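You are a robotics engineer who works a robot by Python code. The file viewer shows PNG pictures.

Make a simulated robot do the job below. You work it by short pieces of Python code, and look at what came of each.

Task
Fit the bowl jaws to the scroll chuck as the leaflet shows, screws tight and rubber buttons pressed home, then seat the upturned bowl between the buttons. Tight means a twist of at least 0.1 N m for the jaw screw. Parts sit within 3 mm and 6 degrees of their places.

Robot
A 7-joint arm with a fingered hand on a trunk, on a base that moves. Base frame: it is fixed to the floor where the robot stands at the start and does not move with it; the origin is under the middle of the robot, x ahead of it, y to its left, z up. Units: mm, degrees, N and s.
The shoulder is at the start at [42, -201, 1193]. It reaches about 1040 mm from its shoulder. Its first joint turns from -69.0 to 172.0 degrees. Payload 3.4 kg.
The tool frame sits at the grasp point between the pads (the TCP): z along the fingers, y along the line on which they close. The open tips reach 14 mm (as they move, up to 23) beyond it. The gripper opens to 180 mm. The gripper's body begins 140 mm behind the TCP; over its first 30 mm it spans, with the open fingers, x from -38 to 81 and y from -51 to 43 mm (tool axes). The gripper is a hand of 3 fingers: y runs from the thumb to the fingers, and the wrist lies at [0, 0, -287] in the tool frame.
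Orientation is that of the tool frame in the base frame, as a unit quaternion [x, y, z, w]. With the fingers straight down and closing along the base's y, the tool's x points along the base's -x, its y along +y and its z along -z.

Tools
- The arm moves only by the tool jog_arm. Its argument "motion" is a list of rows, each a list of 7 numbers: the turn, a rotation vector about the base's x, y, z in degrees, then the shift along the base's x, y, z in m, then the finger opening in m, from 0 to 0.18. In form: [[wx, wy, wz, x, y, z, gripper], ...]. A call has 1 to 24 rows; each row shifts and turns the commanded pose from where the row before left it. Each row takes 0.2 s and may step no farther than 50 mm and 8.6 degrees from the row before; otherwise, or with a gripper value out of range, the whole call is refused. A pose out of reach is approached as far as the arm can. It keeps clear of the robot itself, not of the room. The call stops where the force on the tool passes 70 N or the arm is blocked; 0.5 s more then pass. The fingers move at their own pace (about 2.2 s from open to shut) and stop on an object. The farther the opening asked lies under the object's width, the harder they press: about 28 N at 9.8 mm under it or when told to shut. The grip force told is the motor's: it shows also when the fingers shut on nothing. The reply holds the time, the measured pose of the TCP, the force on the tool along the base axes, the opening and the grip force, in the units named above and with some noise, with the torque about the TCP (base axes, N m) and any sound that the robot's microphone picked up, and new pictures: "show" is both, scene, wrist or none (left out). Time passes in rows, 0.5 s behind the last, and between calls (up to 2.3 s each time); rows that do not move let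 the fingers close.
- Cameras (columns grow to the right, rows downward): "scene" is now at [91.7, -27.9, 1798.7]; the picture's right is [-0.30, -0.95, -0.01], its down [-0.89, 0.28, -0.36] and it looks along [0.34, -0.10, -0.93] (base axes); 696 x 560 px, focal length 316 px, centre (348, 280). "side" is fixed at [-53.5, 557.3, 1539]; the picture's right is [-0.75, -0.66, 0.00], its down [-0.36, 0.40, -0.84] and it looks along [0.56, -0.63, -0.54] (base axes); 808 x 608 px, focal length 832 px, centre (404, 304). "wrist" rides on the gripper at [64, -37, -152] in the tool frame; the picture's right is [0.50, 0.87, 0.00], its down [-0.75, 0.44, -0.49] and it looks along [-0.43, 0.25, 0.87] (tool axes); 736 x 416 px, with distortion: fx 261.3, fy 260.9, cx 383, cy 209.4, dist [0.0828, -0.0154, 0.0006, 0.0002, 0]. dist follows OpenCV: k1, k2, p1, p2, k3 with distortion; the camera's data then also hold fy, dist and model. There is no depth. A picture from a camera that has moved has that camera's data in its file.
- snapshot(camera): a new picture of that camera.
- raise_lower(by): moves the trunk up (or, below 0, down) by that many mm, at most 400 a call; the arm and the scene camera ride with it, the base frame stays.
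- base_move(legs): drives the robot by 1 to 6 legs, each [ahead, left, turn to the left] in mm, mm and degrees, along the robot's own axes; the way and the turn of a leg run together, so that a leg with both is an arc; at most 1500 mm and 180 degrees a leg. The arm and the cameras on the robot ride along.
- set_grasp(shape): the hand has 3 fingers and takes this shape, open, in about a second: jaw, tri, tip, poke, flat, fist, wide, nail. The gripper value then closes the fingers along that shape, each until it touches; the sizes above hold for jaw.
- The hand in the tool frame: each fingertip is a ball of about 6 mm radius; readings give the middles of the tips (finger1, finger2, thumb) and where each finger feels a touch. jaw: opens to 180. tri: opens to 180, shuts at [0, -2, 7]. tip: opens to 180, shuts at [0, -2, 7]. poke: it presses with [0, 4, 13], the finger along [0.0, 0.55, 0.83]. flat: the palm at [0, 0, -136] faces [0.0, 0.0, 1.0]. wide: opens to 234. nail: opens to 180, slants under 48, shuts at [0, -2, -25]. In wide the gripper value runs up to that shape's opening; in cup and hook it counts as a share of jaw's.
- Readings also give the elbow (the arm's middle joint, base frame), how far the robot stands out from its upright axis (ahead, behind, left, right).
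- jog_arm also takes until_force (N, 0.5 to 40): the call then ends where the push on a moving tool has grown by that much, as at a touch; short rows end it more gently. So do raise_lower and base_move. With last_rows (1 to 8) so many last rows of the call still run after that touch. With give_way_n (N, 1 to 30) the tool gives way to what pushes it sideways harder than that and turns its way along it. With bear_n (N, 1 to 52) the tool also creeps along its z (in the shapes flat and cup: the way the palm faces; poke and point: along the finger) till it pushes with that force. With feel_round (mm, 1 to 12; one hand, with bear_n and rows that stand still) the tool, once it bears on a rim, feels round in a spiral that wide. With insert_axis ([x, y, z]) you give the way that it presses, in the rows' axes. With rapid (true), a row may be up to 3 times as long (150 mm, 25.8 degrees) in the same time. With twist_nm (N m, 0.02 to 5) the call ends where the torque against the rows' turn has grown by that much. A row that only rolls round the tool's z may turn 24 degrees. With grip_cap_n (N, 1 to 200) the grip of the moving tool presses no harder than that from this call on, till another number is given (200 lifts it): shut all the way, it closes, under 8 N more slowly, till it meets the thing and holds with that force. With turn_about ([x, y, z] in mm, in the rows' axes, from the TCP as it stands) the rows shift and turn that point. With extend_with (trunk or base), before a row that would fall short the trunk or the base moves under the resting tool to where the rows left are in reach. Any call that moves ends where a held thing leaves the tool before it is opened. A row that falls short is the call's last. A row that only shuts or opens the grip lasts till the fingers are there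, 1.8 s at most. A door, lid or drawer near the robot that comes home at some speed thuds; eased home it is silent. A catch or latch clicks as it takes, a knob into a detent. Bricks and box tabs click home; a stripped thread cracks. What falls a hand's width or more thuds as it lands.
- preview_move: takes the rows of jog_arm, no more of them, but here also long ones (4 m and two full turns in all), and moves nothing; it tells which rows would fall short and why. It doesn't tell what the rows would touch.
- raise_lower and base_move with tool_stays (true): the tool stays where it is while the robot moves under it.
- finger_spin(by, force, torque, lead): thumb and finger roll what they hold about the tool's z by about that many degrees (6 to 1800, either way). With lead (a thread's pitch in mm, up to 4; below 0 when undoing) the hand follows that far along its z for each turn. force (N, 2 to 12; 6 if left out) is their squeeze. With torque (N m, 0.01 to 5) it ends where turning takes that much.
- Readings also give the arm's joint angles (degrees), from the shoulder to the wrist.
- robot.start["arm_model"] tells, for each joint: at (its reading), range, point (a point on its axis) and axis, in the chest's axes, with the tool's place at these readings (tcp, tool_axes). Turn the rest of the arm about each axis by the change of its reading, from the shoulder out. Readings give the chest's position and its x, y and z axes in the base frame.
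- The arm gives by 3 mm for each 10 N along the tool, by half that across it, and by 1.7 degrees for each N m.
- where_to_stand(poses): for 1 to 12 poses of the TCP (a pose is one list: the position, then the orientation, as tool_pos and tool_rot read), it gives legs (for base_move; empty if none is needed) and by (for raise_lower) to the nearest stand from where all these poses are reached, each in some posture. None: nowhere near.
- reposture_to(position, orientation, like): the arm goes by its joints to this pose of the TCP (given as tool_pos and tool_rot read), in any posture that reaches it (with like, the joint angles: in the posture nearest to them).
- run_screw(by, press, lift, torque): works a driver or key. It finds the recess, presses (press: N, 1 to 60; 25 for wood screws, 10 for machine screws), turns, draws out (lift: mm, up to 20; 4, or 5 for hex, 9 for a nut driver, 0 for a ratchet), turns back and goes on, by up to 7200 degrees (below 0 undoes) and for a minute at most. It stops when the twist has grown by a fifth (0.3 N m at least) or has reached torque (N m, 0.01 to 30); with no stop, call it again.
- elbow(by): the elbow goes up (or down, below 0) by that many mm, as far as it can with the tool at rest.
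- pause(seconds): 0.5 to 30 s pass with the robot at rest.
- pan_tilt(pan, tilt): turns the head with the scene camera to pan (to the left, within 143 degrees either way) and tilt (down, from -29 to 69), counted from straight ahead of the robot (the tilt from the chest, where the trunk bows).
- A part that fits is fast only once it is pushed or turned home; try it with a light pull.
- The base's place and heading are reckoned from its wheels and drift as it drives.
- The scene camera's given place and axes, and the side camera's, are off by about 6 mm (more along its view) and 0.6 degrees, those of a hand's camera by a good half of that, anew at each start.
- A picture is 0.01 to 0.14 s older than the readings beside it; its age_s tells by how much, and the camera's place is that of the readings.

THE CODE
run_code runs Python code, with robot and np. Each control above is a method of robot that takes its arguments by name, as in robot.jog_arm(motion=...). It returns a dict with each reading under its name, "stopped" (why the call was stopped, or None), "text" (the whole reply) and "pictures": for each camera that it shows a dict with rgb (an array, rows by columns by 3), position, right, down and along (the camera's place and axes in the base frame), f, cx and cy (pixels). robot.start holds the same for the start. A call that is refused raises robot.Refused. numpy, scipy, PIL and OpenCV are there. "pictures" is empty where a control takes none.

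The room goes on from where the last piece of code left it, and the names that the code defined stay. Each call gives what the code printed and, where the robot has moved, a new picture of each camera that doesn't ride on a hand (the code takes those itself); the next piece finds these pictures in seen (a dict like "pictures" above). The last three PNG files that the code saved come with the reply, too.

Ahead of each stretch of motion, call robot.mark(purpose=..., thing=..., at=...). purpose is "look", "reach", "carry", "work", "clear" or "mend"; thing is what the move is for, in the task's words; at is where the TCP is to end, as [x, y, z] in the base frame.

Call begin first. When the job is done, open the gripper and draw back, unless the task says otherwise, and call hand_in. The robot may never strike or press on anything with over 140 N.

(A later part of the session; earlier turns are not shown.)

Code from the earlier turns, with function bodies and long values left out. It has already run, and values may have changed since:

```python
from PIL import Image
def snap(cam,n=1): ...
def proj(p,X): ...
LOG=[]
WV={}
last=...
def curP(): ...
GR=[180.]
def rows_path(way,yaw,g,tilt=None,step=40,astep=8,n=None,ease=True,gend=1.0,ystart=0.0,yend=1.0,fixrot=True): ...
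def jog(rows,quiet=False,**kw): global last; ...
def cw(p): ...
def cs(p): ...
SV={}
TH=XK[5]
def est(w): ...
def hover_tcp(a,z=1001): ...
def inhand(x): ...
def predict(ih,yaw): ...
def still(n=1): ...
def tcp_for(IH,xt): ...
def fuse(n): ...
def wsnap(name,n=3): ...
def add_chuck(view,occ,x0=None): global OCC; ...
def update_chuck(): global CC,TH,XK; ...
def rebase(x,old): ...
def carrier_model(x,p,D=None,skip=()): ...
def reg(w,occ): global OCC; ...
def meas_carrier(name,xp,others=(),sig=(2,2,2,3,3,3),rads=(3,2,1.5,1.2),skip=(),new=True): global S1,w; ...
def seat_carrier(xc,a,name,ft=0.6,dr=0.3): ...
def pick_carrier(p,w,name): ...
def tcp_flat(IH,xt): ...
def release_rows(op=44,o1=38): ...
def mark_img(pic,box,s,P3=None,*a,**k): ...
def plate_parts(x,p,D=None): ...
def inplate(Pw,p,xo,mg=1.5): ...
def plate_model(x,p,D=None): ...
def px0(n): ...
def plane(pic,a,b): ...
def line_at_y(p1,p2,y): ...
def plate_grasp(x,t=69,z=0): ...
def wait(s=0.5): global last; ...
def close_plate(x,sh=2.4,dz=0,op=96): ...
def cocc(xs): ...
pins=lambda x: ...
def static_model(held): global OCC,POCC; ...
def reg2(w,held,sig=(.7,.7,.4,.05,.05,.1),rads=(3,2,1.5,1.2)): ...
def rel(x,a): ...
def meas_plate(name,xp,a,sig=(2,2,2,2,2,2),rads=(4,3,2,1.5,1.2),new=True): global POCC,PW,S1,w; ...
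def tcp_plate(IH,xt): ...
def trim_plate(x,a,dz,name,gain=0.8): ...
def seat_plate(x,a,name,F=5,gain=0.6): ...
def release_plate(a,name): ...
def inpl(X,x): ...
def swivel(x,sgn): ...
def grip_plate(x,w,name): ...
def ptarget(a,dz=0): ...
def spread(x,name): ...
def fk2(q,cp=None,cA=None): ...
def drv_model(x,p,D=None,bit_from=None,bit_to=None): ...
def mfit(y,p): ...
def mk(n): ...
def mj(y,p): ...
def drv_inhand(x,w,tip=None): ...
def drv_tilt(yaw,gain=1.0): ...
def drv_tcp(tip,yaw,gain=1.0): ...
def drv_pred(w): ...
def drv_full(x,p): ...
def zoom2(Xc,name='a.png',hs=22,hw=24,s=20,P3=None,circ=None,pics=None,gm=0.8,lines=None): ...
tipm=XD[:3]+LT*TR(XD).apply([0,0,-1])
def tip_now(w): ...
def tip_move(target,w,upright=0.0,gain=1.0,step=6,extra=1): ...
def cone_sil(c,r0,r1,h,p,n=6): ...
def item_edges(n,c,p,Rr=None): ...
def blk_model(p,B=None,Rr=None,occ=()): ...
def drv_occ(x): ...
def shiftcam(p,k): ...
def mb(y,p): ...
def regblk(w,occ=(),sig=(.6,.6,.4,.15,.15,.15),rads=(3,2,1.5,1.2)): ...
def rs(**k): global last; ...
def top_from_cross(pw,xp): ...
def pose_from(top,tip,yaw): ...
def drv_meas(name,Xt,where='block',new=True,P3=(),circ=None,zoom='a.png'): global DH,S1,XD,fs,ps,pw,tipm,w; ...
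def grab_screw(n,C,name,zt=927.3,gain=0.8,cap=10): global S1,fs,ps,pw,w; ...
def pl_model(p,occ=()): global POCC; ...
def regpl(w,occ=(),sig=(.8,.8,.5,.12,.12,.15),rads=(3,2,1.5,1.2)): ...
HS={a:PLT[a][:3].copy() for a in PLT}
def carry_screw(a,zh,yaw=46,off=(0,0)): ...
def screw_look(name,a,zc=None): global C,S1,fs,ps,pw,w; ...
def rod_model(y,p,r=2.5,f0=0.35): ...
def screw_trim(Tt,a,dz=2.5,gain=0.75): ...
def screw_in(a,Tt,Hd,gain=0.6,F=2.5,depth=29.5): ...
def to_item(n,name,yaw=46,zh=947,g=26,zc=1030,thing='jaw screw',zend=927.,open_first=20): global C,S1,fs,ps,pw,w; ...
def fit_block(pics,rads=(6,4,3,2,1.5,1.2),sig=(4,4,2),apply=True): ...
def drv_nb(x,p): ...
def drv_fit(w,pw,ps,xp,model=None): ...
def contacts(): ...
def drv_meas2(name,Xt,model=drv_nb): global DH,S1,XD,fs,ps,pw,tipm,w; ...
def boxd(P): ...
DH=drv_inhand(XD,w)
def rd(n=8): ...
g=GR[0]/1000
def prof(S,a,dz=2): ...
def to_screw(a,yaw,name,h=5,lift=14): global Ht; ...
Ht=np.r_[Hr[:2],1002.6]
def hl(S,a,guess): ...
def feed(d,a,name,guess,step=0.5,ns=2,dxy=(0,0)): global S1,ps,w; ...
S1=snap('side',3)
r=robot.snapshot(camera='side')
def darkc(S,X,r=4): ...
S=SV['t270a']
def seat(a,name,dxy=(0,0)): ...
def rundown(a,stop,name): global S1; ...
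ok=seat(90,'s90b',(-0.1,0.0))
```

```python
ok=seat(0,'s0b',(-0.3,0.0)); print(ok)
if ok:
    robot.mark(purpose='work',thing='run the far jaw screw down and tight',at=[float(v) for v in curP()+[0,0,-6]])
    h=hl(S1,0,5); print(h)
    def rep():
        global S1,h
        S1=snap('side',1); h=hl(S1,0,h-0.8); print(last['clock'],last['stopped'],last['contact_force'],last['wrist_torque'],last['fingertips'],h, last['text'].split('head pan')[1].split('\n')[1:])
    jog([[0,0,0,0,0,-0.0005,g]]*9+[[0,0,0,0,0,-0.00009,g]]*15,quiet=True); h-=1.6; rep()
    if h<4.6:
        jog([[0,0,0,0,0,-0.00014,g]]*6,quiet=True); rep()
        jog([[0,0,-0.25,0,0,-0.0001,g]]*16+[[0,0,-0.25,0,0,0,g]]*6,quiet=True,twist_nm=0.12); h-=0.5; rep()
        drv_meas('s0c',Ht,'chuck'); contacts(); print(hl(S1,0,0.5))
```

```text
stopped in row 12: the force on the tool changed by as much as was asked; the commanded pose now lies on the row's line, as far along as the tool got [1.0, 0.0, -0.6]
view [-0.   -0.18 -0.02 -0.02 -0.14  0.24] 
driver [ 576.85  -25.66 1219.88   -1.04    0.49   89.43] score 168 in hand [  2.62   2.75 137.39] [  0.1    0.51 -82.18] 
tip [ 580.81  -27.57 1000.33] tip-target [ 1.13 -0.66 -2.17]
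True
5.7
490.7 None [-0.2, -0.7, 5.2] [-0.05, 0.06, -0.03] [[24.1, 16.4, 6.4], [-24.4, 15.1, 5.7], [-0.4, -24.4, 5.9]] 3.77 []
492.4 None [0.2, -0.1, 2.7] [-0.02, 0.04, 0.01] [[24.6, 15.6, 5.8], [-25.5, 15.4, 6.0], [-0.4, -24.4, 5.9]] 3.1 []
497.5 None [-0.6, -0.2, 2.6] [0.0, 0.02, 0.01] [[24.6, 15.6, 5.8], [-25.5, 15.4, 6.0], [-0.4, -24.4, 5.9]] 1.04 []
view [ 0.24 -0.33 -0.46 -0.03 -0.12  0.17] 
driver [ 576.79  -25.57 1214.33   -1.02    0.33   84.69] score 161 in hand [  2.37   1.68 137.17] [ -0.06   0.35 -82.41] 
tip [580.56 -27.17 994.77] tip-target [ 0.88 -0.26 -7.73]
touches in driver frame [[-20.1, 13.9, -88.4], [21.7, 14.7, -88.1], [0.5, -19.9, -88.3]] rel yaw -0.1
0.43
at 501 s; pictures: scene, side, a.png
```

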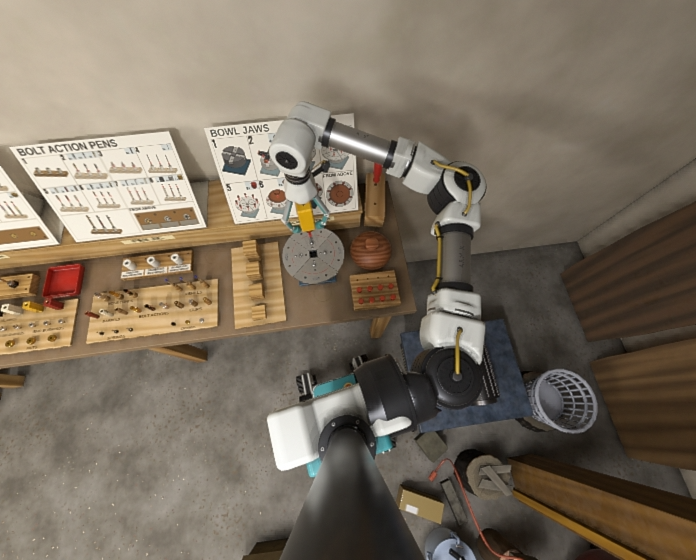

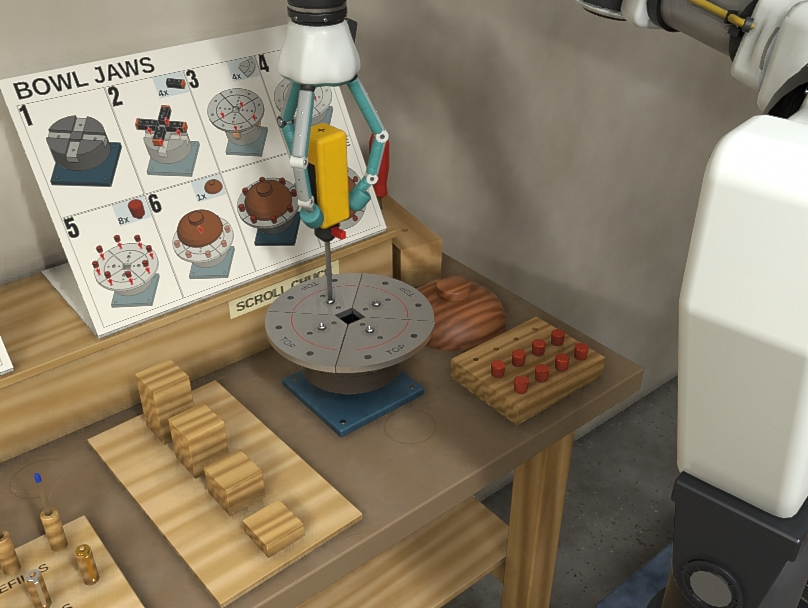

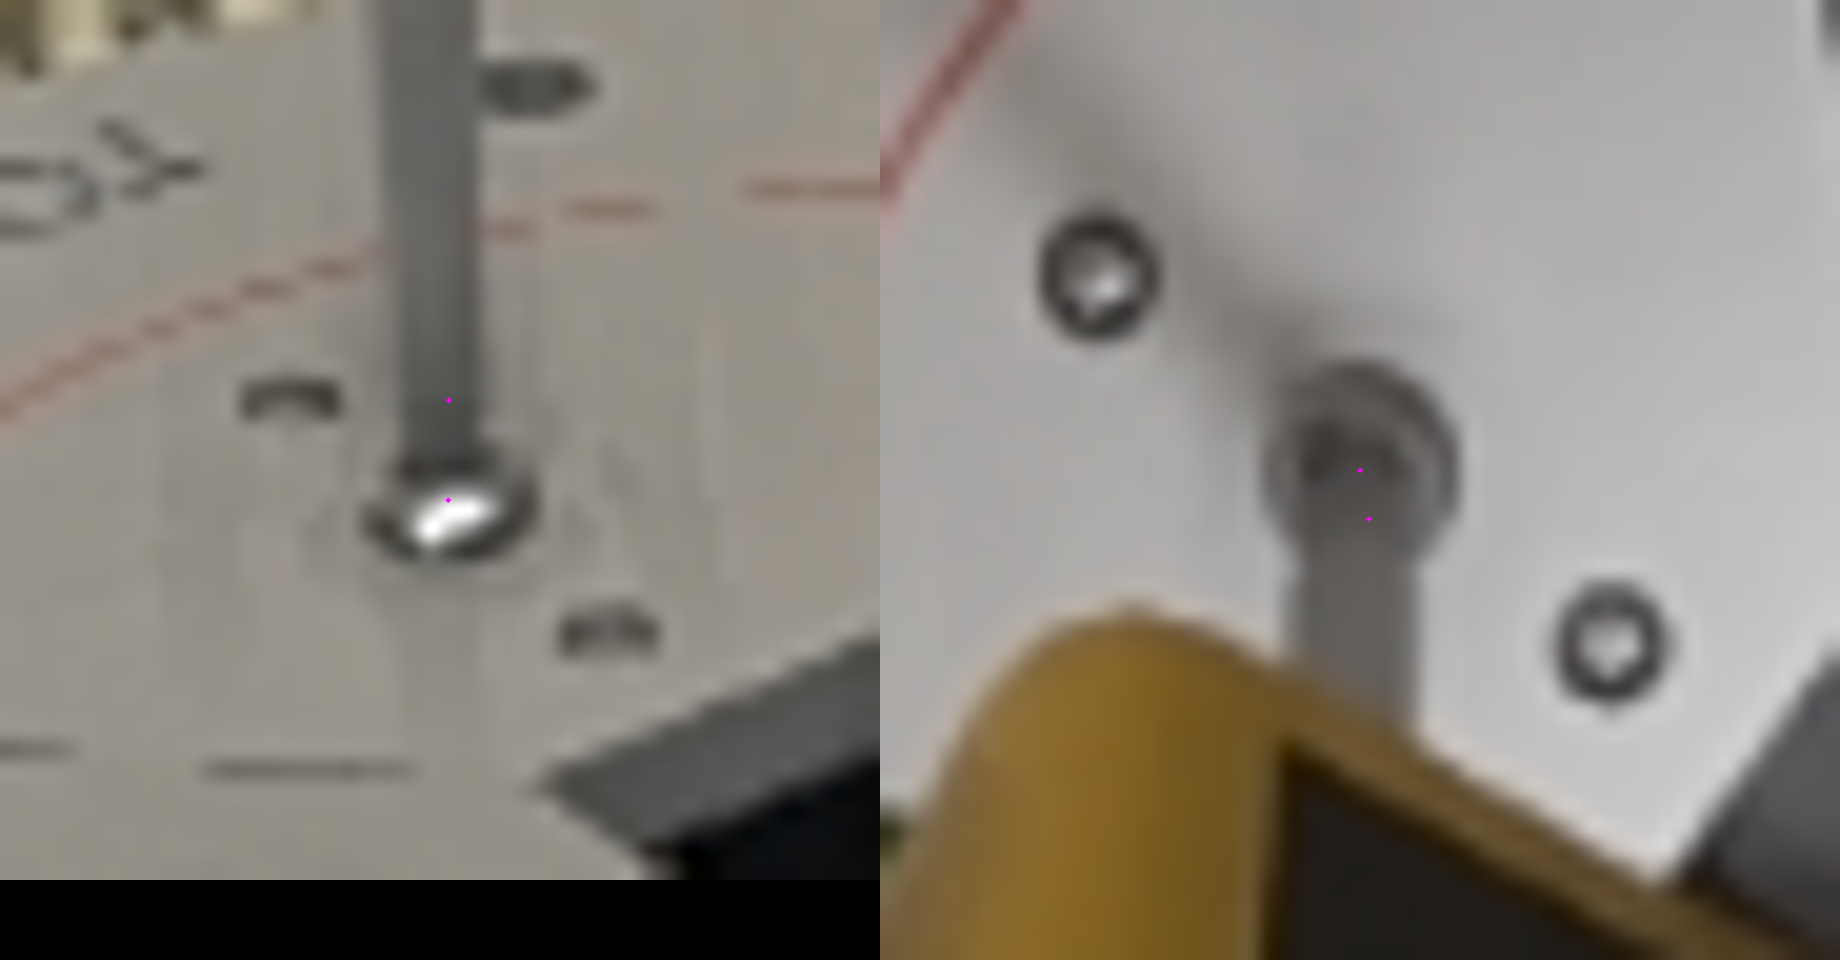

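```python
def pz(s=0.5):
    global last
    r=robot.pause(seconds=s); last=r; LOG.append({k:v for k,v in r.items() if k!='pictures'}); return r
r=pz(); print(r['text']); S1=snap('side',4); print(hl(S1,0,0.5))
```

```text
clock: 503.2
tool_pos: [580.0, -26.5, 1131.0]
tool_rot: [-0.672, 0.741, -0.005, 0.01]
contact_force: [-0.4, 0.6, 2.0]
mean force: [-0.26, -0.27, 4.05]
wrist_torque: [0.01, 0.02, 0.07]
opening: 46.1
finger_force: 14.0
shape: jaw
fingertips: [[25.1, 14.6, 6.8], [-24.2, 15.0, 5.6], [-0.4, -24.4, 5.9]]
touch: [[21.0, 15.3, 5.9], [-20.7, 15.2, 5.9], [0.7, -19.5, 4.4]]
joint angles: [95.2, 30.7, -82.6, 87.2, -87.5, 99.1, 62.6]
elbow: [409.3, -337.9, 1357.7]
trunk travel left (down, up): [-431.0, 111.0]
robot x, y, heading: [39.4, 33.9, -0.1]
stands out: [640.0, 287.0, 267.0, 451.0]
chest position: [46.8, 30.0, 1326.4]
chest axes: [[0.9999, 0.0003, -0.0104], [-0.0003, 1.0, 0.0034], [0.0104, -0.0034, 0.9999]]
head pan, tilt: [-17.4, 68.8]
0.43
at 504 s; pictures: scene, side
```

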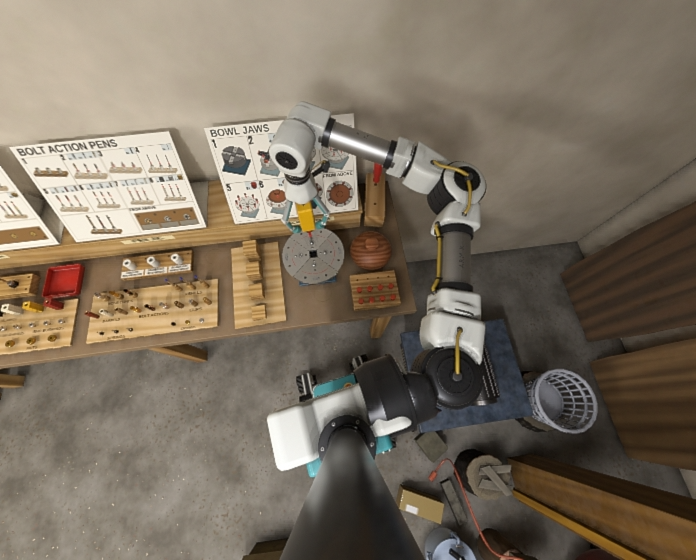

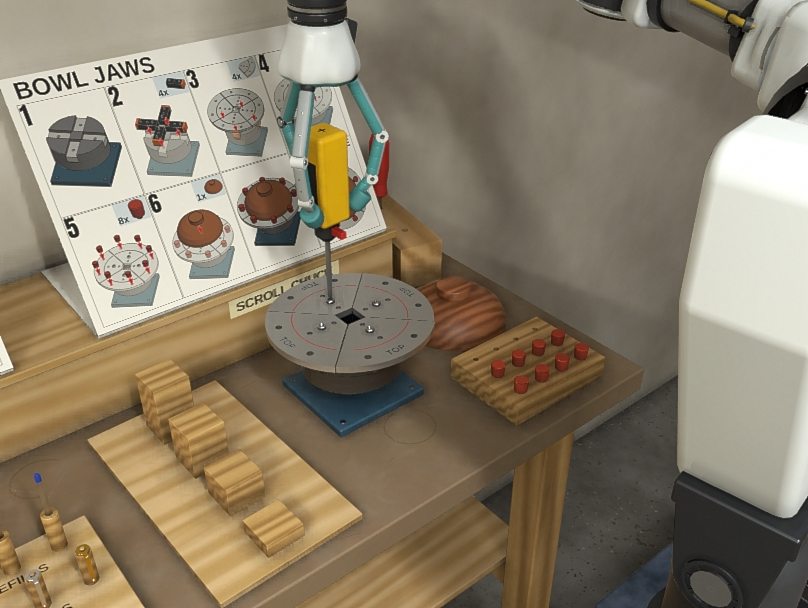

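```python
robot.mark(purpose='work',thing='tighten the far jaw screw',at=[float(v) for v in curP()+[0,0,-2]])
jog([[0,0,-0.25,0,0,-0.0007,g]]*10+[[0,0,-0.25,0,0,0,g]]*3+[[0,0,0,0,0,0.004,g]]*2,twist_nm=0.14,last_rows=2); print(last['text'])
drv_meas('s0d',Ht,'chuck'); contacts(); print(hl(S1,0,0.5))
```

```text
Traceback (most recent call last):
  File "code175", line 2, in <module>
    jog([[0,0,-0.25,0,0,-0.0007,g]]*10+[[0,0,-0.25,0,0,0,g]]*3+[[0,0,0,0,0,0.004,g]]*2,twist_nm=0.14,last_rows=2); print(last['text'])
    ~~~^^^^^^^^^^^^^^^^^^^^^^^^^^^^^^^^^^^^^^^^^^^^^^^^^^^^^^^^^^^^^^^^^^^^^^^^^^^^^^^^^^^^^^^^^^^^^^^^^^^^^^^^^^
  File "code15", line 39, in jog
    last=robot.jog_arm(motion=part,**kw); GR[0]=part[-1][6]*1000
Refused: last_rows goes with until_force, without extend_with, and is less than the rows
at 504 s; pictures: none, as the robot has not moved
```

```python
jog([[0,0,-0.25,0,0,-0.0007,g]]*10+[[0,0,-0.25,0,0,0,g]]*3,twist_nm=0.14,quiet=True); print(last['text'])
if last['contact_force'][2]>1:
    jog([[0,0,0,0,0,(last['contact_force'][2]+1)/2200/2,g]]*2)
drv_meas('s0d',Ht,'chuck'); contacts(); print(hl(S1,0,0.5))
```

```text
clock: 510.3
tool_pos: [576.9, -26.2, 1128.6]
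tool_rot: [-0.651, 0.759, -0.007, 0.013]
contact_force: [-1.7, 0.2, 12.2]
wrist_torque: [0.05, 0.25, -0.02]
opening: 45.7
finger_force: 13.9
shape: jaw
fingertips: [[23.4, 14.7, 6.3], [-24.2, 15.0, 5.6], [0.4, -23.0, 4.6]]
touch: [[20.9, 15.2, 5.7], [-21.2, 14.8, 5.2], [0.1, -18.4, 6.3]]
joint angles: [94.9, 30.9, -82.7, 87.7, -87.8, 98.7, 65.9]
elbow: [409.7, -336.5, 1358.3]
joints allow a turn about the tool's z of: [100.0, -230.0]
trunk travel left (down, up): [-431.0, 111.0]
robot x, y, heading: [39.4, 33.9, -0.1]
stands out: [637.0, 287.0, 267.0, 451.0]
chest position: [44.2, 31.6, 1326.0]
chest axes: [[1.0, 0.0003, -0.0089], [-0.0003, 1.0, 0.0031], [0.0089, -0.0031, 1.0]]
head pan, tilt: [-17.4, 68.8]
tool_pos: [579.0, -26.6, 1128.6] | contact_force: [-1.3, 0.0, 1.6] | wrist_torque: [-0.01, 0.07, 0.01] | opening: 45.6 | finger_force: 14.0 | fingertips: [[23.4, 14.7, 6.3], [-24.2, 15.0, 5.6], [0.4, -23.0, 4.6]] | joint angles: [95.1, 30.9, -82.7, 87.5, -87.6, 99.0, 65.7] | rpy [-1.26 -0.58 81.41]
   >> touch: [[21.2, 15.3, 6.4], [-21.6, 14.2, 6.0], [0.4, -18.4, 6.2]] / joints allow a turn about the tool's z of: [100.0, -230.0]
view [ 0.18  0.36 -0.02 -0.01 -0.13  0.14] 
driver [ 574.88  -26.43 1214.72   -1.51    0.04   82.29] score 166 in hand [  1.64   1.39 133.91] [ -0.65   2.35 -85.68] 
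tip [580.57 -27.34 995.19] tip-target [ 0.89 -0.43 -7.31]
touches in driver frame [[-20.7, 13.7, -92.2], [22.1, 11.9, -91.4], [-0.4, -20.3, -92.0]] rel yaw 0.9
0.43
at 512 s; pictures: scene, side, a.png
```

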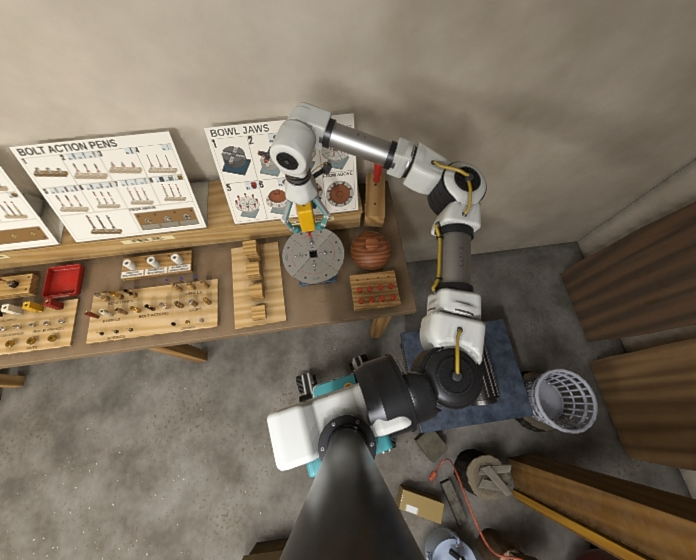

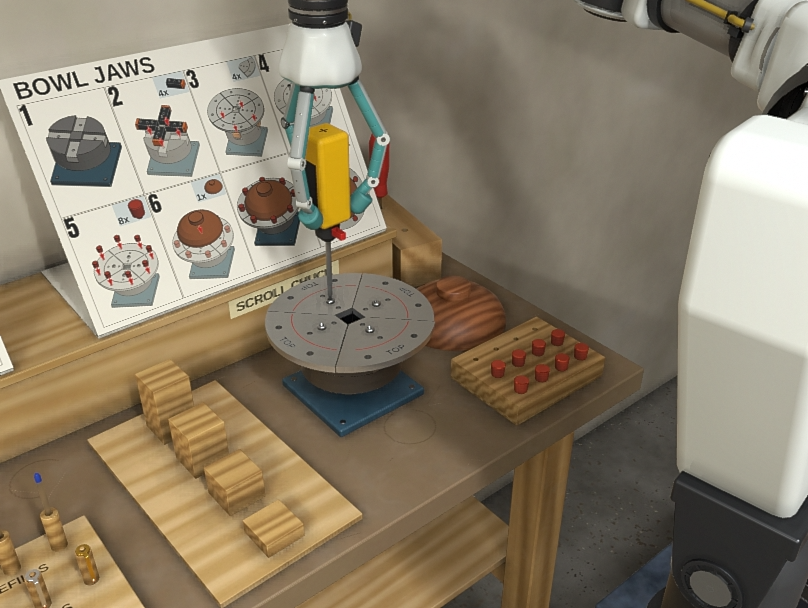

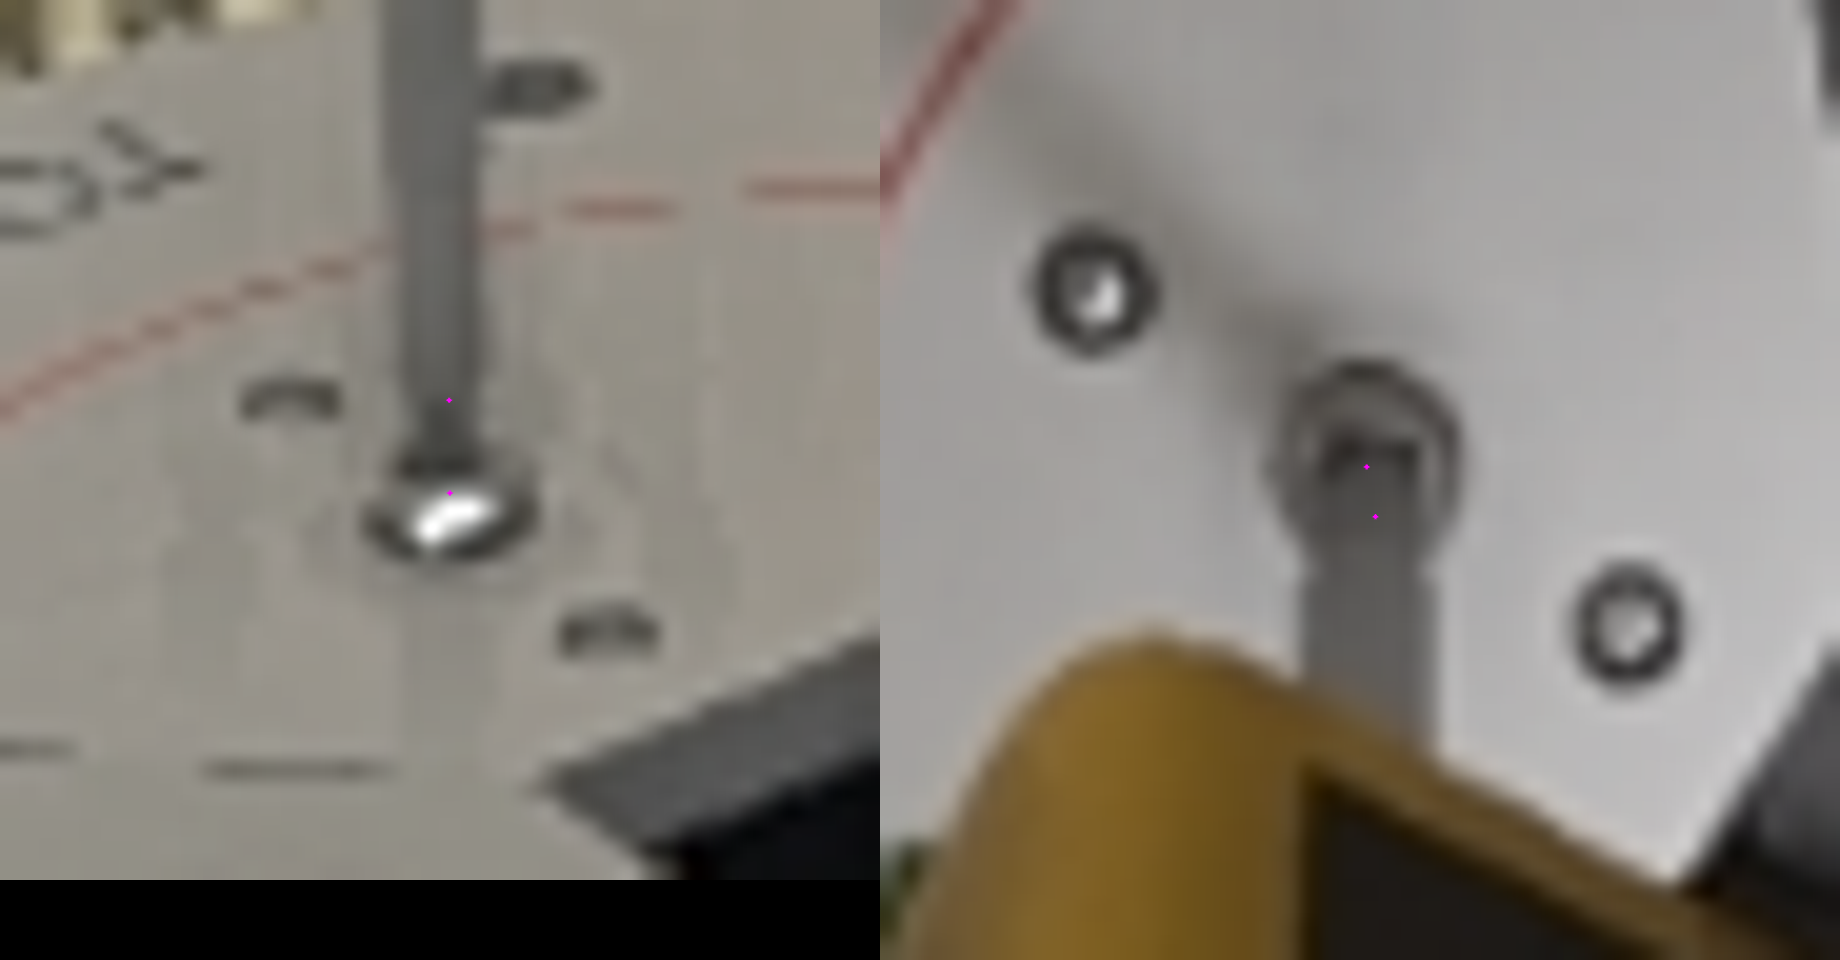

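```python
HOLE=np.array([689.2,-289.6,951.])
DH['tip']=np.array([1.3,3.0,134.2]); DH['top']=np.array([-0.2,1.0,-85.4]); DH['ax']=(DH['tip']-DH['top'])/np.linalg.norm(DH['tip']-DH['top'])
Tg,Tl=drv_tcp(HOLE+[0,0,12],-16)
robot.mark(purpose='carry',thing='electric driver back to its stand',at=[float(v) for v in Tg])
P0=curP().copy()
way=[P0+[0,0,14],P0+[2,-12,28],[600,-130,1162],[640,-235,1152],[675,-280,1128],Tg+[0,0,10],Tg]
jog(rows_path(way,-16,GR[0],tilt=Tl,step=28,astep=8.3,ystart=0.06,yend=0.92)+still(1))
drv_meas2('ret1',HOLE,drv_full)
```

```text
tool_pos: [690.2, -291.2, 1095.9] | contact_force: [0.1, 0.1, -3.3] | wrist_torque: [-0.04, 0.0, 0.04] | opening: 44.8 | finger_force: 14.3 | fingertips: [[23.4, 14.7, 6.3], [-24.9, 15.6, 5.8], [0.5, -23.8, 5.6]] | joint angles: [93.1, 44.8, -84.7, 61.5, -92.7, 97.5, 122.9] | rpy [ -0.68  -0.1  -16.32]
   >> touch: [[21.2, 14.7, 5.8], [-21.0, 14.9, 6.3], [-0.9, -18.1, 6.4]] / joints allow a turn about the tool's z of: [50.0, -290.0]
driver [ 691.91 -288.81 1180.31   -0.31    0.49  -16.88] score 176 tip [ 689.76 -289.41  960.72] tip-target [0.56 0.19 9.72]
touches in driver frame [[-21.2, 12.2, -90.4], [21.0, 12.8, -90.5], [1.3, -20.4, -90.6]] rel yaw -0.6
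at 516 s; pictures: scene, side, a.png, b.png
```

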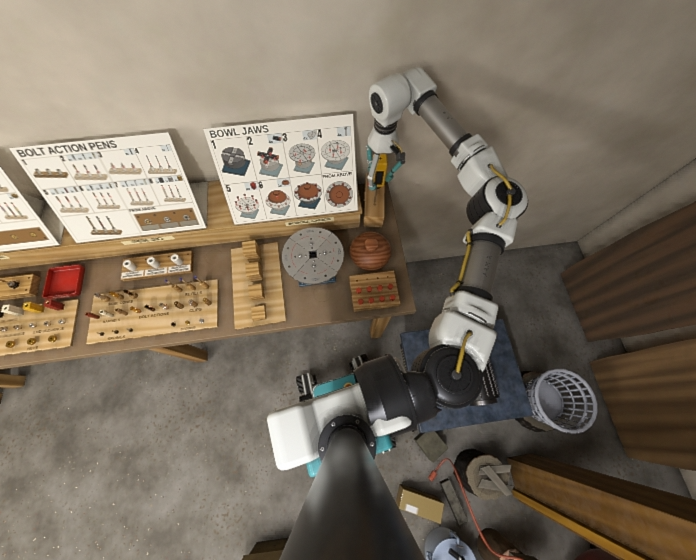

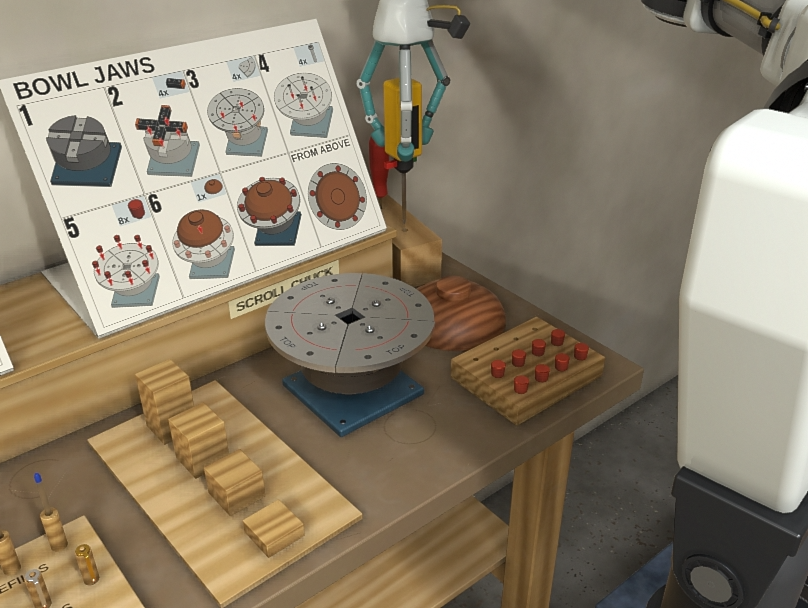

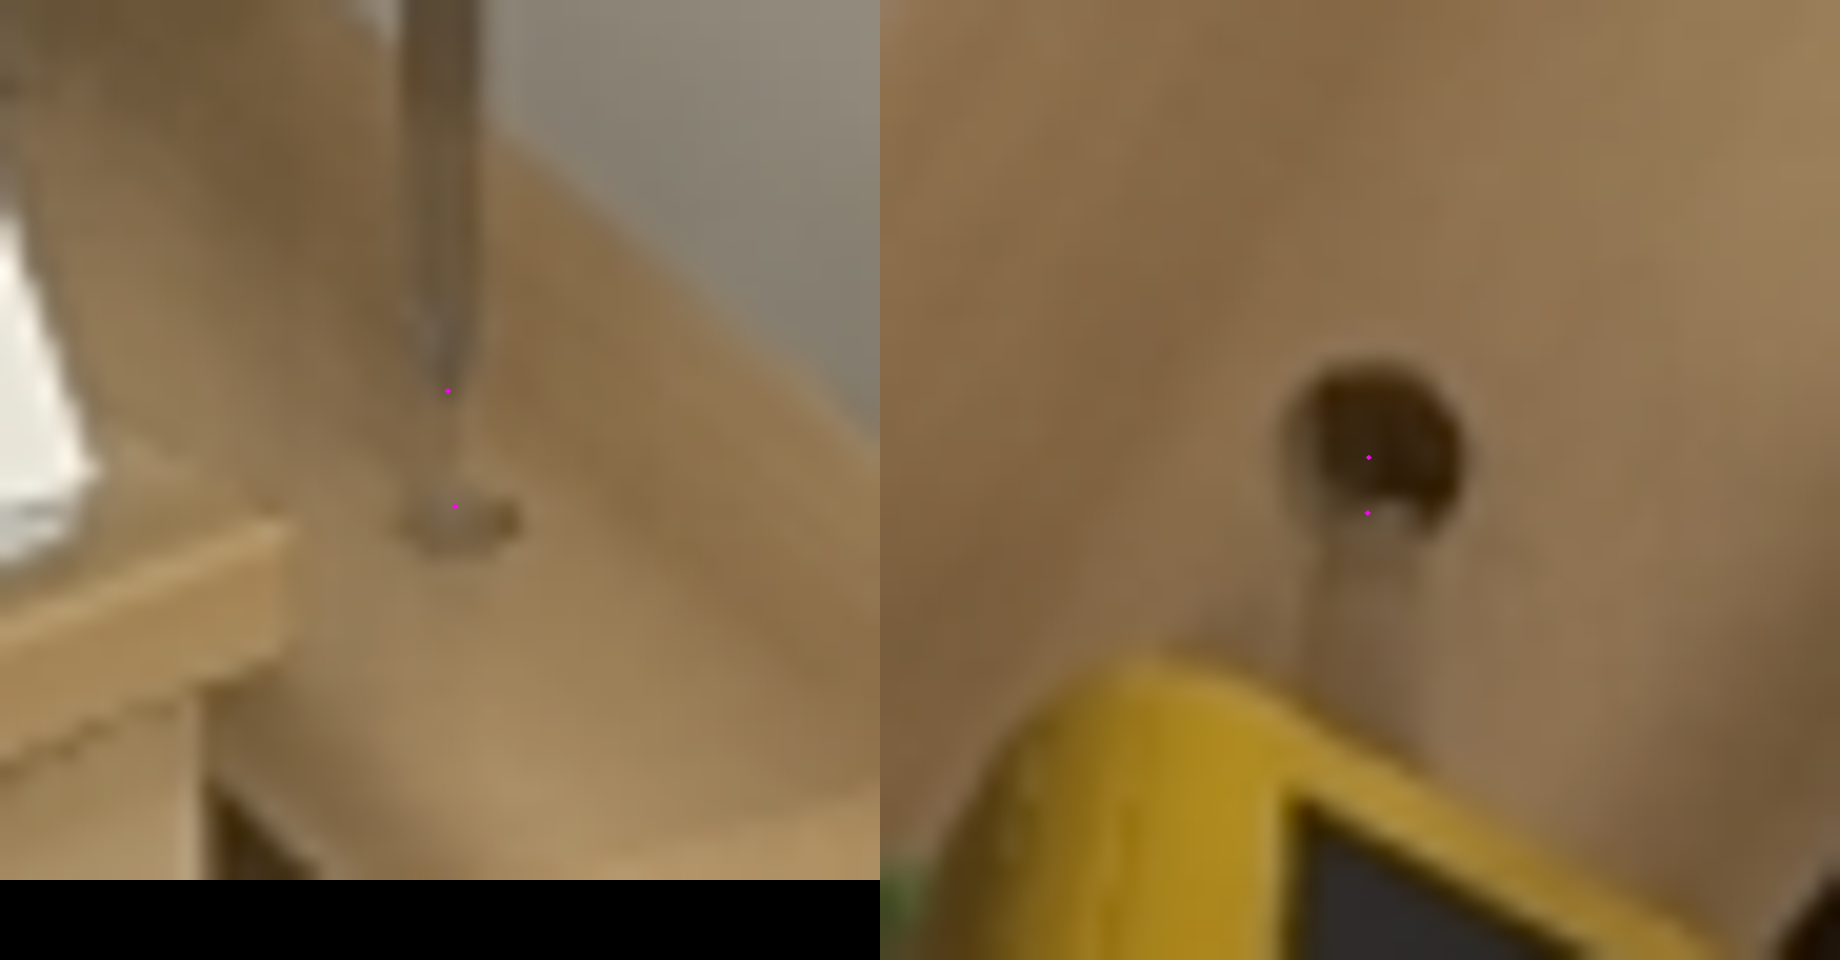

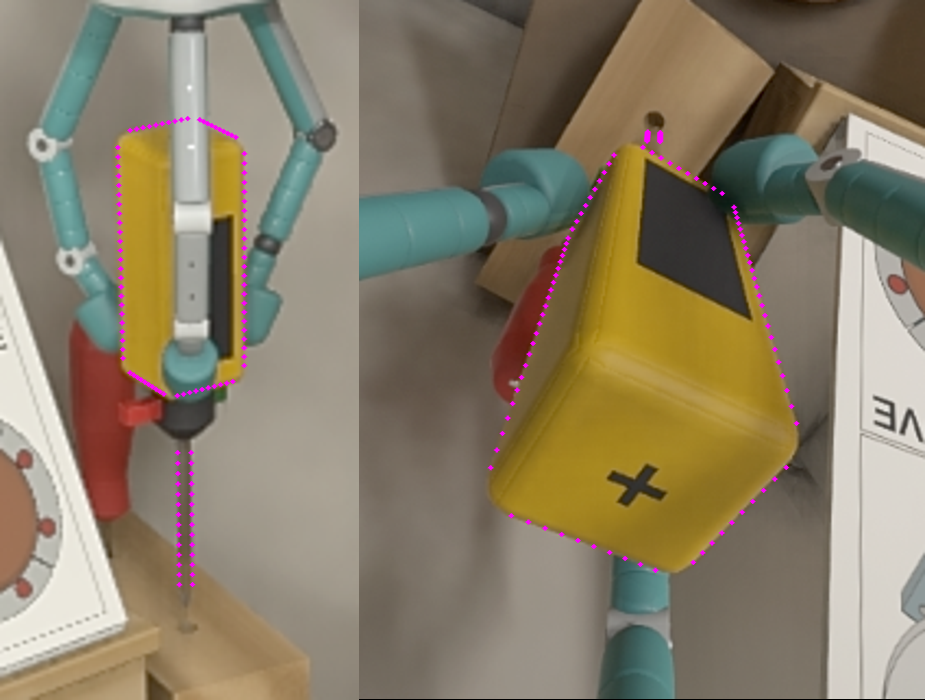

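```python
robot.mark(purpose='carry',thing='electric driver into its stand',at=[689.5,-291.0,1022.0])
jog([[0,0,0,-0.0003,-0.0001,-0.004,g]]*2+[[0,0,0,0,0,-0.005,g]]*12+[[0,0,0,0,0,-0.0025,g]]*2+[[0,0,0,0,0,-0.0012,g]]*5,until_force=3)
w=wsnap('ret2',3); S1=snap('side',6); ps=cs(S1); pw=cw(w); XD,sc=drv_fit(w,pw,ps,drv_pred(w),drv_nb); print(XD,sc)
pr=cw(WV['re1']); p1=cs(SV['s90a'])
def redsil(p,top,bot,prof):
    P=[]
    for z,r in prof:
        c=bot+(top-bot)*(z-bot[2])/(top[2]-bot[2]); d=c-p['position']; n=np.cross(d,[0,0,1.]); n/=np.linalg.norm(n); P+= [c+r*n,c-r*n]
    return np.array(P)
rt=np.array([768.4,-320.4,1076.]); rb=np.array([769.1,-319.9,951.])
prof=[(z,16) for z in range(1070,975,-10)]
uv=proj(p1,rt); a=mark_img(p1,(int(uv[0])-25,int(uv[1])-15,int(uv[0])+25,int(uv[1])+95),8,np.vstack([redsil(p1,rt,rb,prof),rt,rb]))
b=mark_img(pr,(255,170,365,345),5,np.vstack([redsil(pr,rt,rb,prof),rt,rb]))
im=Image.new('RGB',(a.width+b.width,max(a.height,b.height))); im.paste(a,(0,0)); im.paste(b,(a.width,0)); im.save('a.png')
```

```text
stopped: stopped in row 21: the force on the tool changed by as much as was asked; the commanded pose now lies on the row's line, as far along as the tool got | tool_pos: [689.4, -291.2, 1021.3] | contact_force: [0.3, -0.8, -1.8] | wrist_torque: [-0.04, -0.01, -0.01] | opening: 44.6 | finger_force: 13.9 | fingertips: [[23.4, 14.7, 6.3], [-24.9, 15.6, 5.8], [0.5, -23.8, 5.6]] | joint angles: [86.9, 45.4, -85.4, 62.4, -94.1, 91.0, 123.3] | rpy [ -0.68  -0.1  -16.32]
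   >> touch: [[21.8, 14.7, 5.7], [-20.8, 15.6, 5.8], [-0.6, -18.8, 6.2]] / joints allow a turn about the tool's z of: [50.0, -290.0] / stopped in row 21: the force on the tool changed by as much as was asked; the commanded pose now lies on the row's line, as far along as the tool got
[ 690.69 -288.2  1106.68   -0.39    0.56  -17.09] 129
at 520 s; pictures: scene, side, a.png
```

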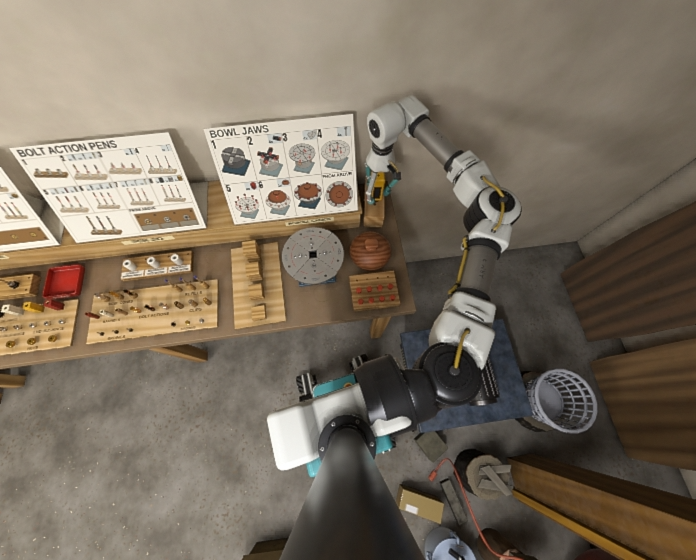

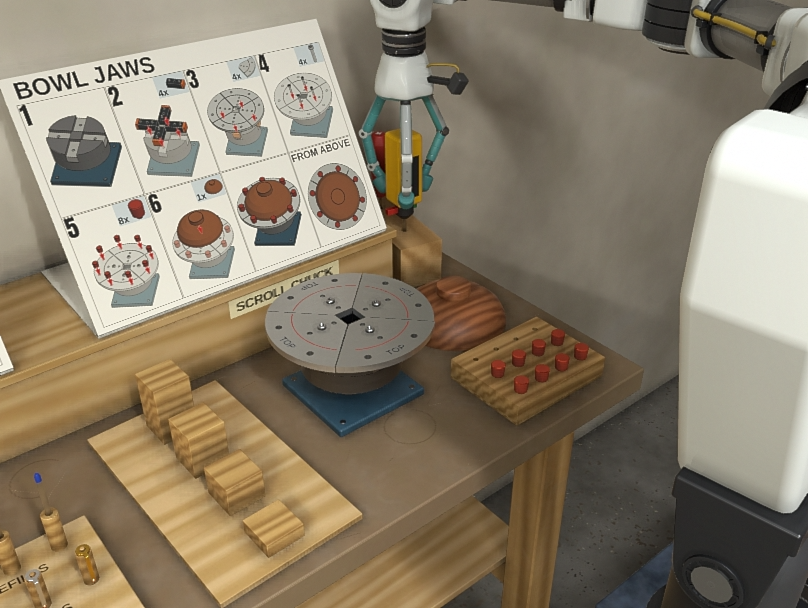

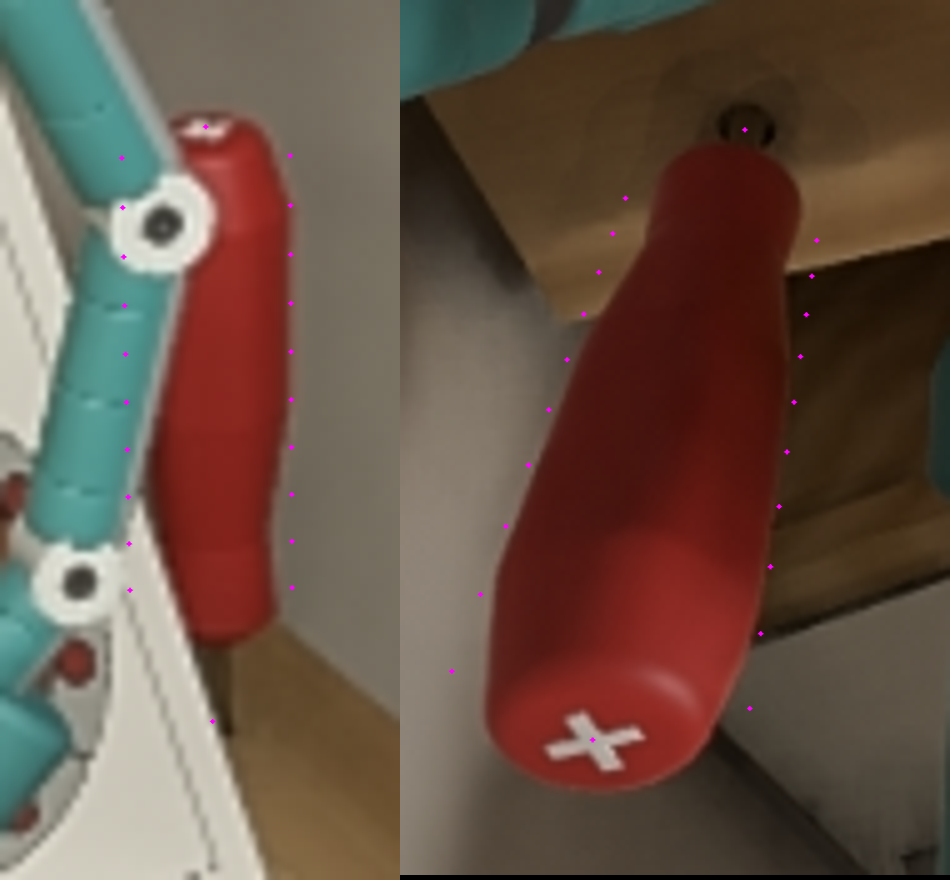

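```python
robot.mark(purpose='clear',thing='electric driver',at=[690.,-291.,1130.])
P0=curP().copy(); GR_=np.array([768.6,-320.3,1044.])
rows=[[0,0,0,0,0,-0.0005,0.056],[0,0,0,0,0,0,0.068],[0,0,0,0,0,0.003,0.070]]
jog(rows+[[0,0,0,0,0,d/1000,0.070] for d in (12,24,30,26,14)],quiet=True)
robot.mark(purpose='reach',thing='red hand driver',at=[float(v) for v in GR_])
P1=curP().copy(); print(P1)
jog(rows_path([P1+[20,-7,4],[755,-315,1128],[767,-320,1108],[768.6,-320.3,1085],GR_+[0,0,1]],-33,52,step=20,astep=6,yend=0.55,gend=0.6))
w=wsnap('red1',4); S1=snap('side',8); ps=cs(S1); pw=cw(w)
prof=[(1075,11),(1065,14),(1055,15),(1040,15),(1025,14.5),(1010,13),(990,11),(975,11.5)]
uv=proj(ps,rt); a=mark_img(ps,(int(uv[0])-35,int(uv[1])-25,int(uv[0])+45,int(uv[1])+95),7,np.vstack([redsil(ps,rt,rb,prof),rt,rb]))
uv=proj(pw,rt); b=mark_img(pw,(int(uv[0])-90,int(uv[1])-130,int(uv[0])+90,int(uv[1])+40),5,np.vstack([redsil(pw,rt,rb,prof),rt,rb]))
im=Image.new('RGB',(a.width+b.width,max(a.height,b.height))); im.paste(a,(0,0)); im.paste(b,(a.width,0)); im.save('a.png'); print(est(w))
```

```text
[ 690.1 -291.2 1129.2]
tool_pos: [767.0, -320.3, 1046.4] | contact_force: [-7.2, 1.4, 2.9] | wrist_torque: [-0.14, -0.78, 0.02] | opening: 51.2 | finger_force: 0.0 | fingertips: [[27.8, 14.8, 7.5], [-27.7, 15.8, 8.1], [0.9, -32.0, 6.8]] | joint angles: [89.5, 32.3, -83.8, 31.9, -95.6, 91.3, 122.2] | rpy [  0.4   -0.96 -32.63]
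   >> touch: [-, [-63.3, 35.6, -72.6], -] / joints allow a turn about the tool's z of: [50.0, -290.0]
[ 767.63 -320.35 1046.67]
at 526 s; pictures: scene, side, a.png
```

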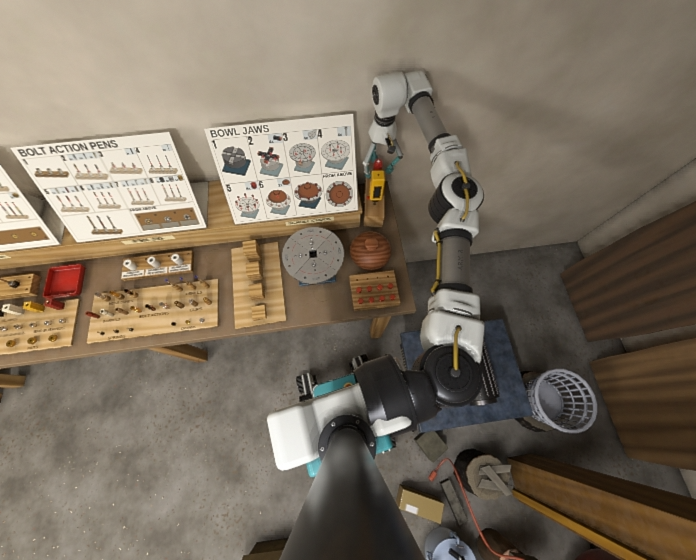

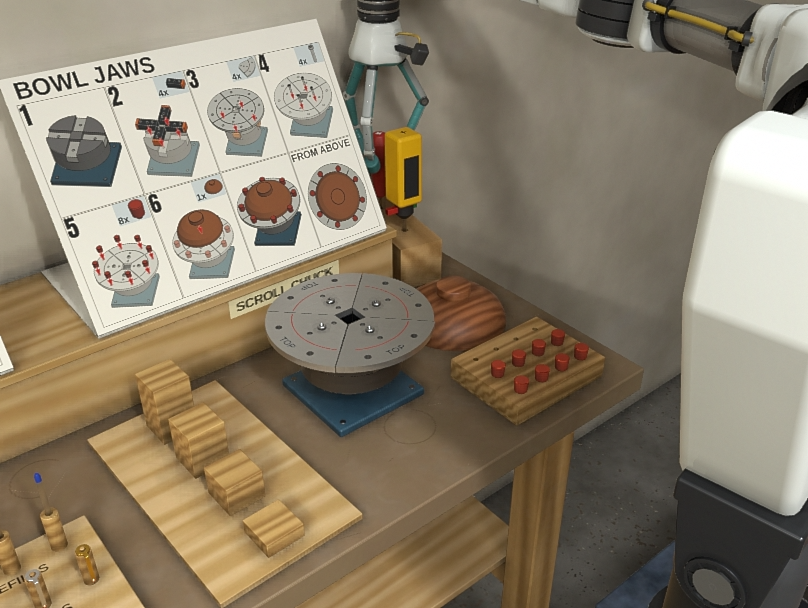

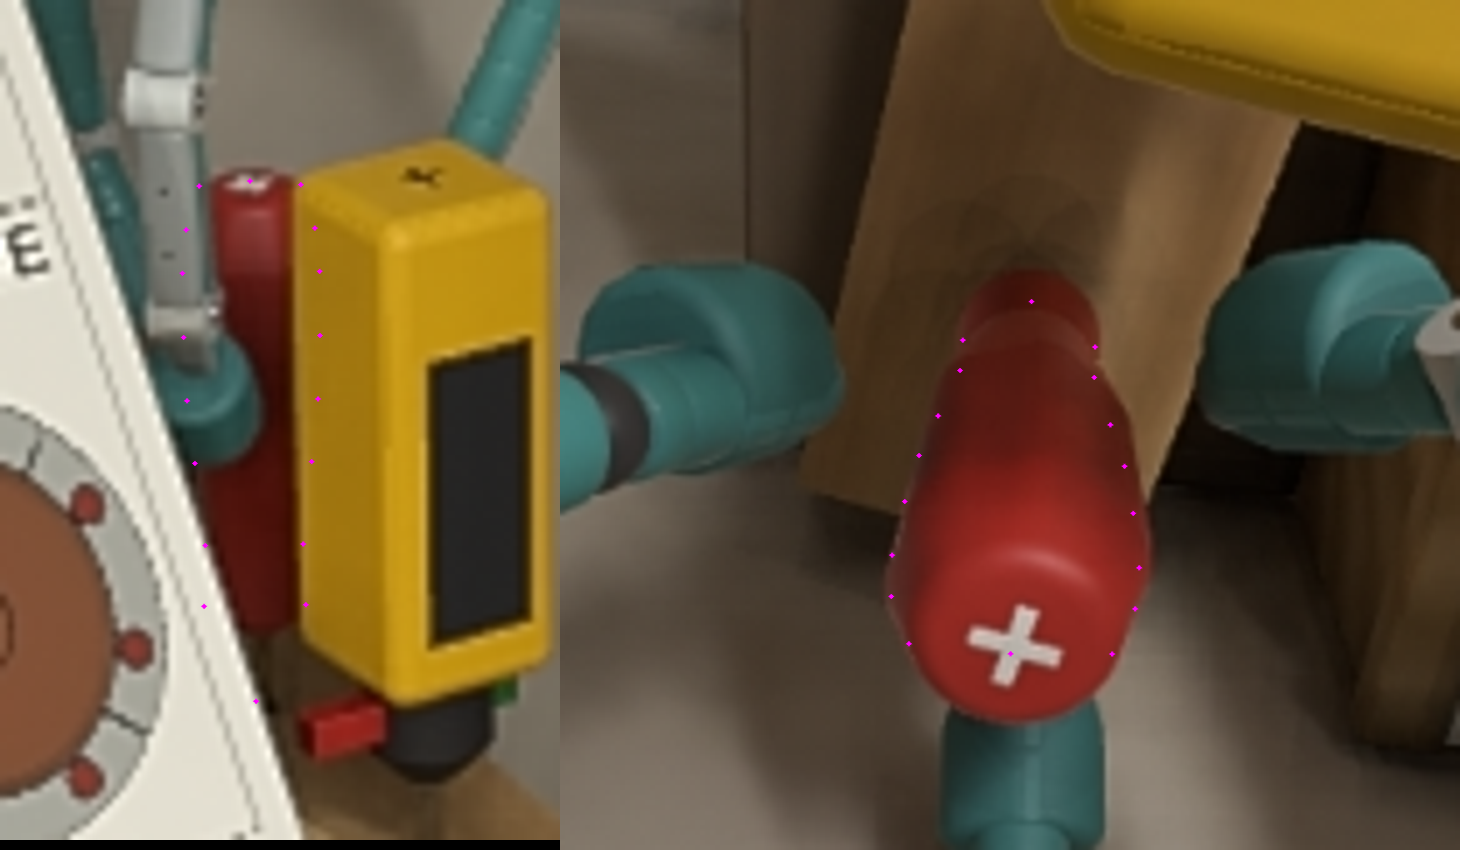

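```python
robot.mark(purpose='reach',thing='red hand driver',at=[767.8,-320.2,1045.5])
jog([[0,0,0,-0.0005,0.0002,0.0005,0.018]]+[[0,0,0,0,0,0,0.018]]*2,grip_cap_n=13)
w=wsnap('red2',4); S1=snap('side',8); ps=cs(S1); pw=cw(w)
uv=proj(ps,rt); a=mark_img(ps,(int(uv[0])-35,int(uv[1])-25,int(uv[0])+45,int(uv[1])+95),7,np.vstack([redsil(ps,rt,rb,prof),rt,rb]))
uv=proj(pw,rt); b=mark_img(pw,(int(uv[0])-90,int(uv[1])-130,int(uv[0])+90,int(uv[1])+40),5,np.vstack([redsil(pw,rt,rb,prof),rt,rb]))
im=Image.new('RGB',(a.width+b.width,max(a.height,b.height))); im.paste(a,(0,0)); im.paste(b,(a.width,0)); im.save('a.png'); print(est(w))
```

```text
tool_pos: [767.4, -320.0, 1045.9] | contact_force: [-0.3, -0.4, 0.9] | wrist_torque: [-0.02, -0.01, 0.01] | opening: 25.0 | finger_force: 8.9 | fingertips: [[15.9, 9.5, 6.4], [-14.4, 7.8, 7.3], [-0.1, -17.4, 6.6]] | joint angles: [89.7, 31.5, -83.9, 30.3, -95.5, 92.3, 121.5] | rpy [ -0.06   0.22 -32.74]
   >> mean force: [0.18, -0.1, -0.23] / touch: [[11.9, 7.5, 6.7], [-10.5, 5.9, 7.1], [0.8, -14.0, 7.0]] / joints allow a turn about the tool's z of: [50.0, -290.0]
[ 767.98 -320.1  1046.08]
at 529 s; pictures: scene, side, a.png
```

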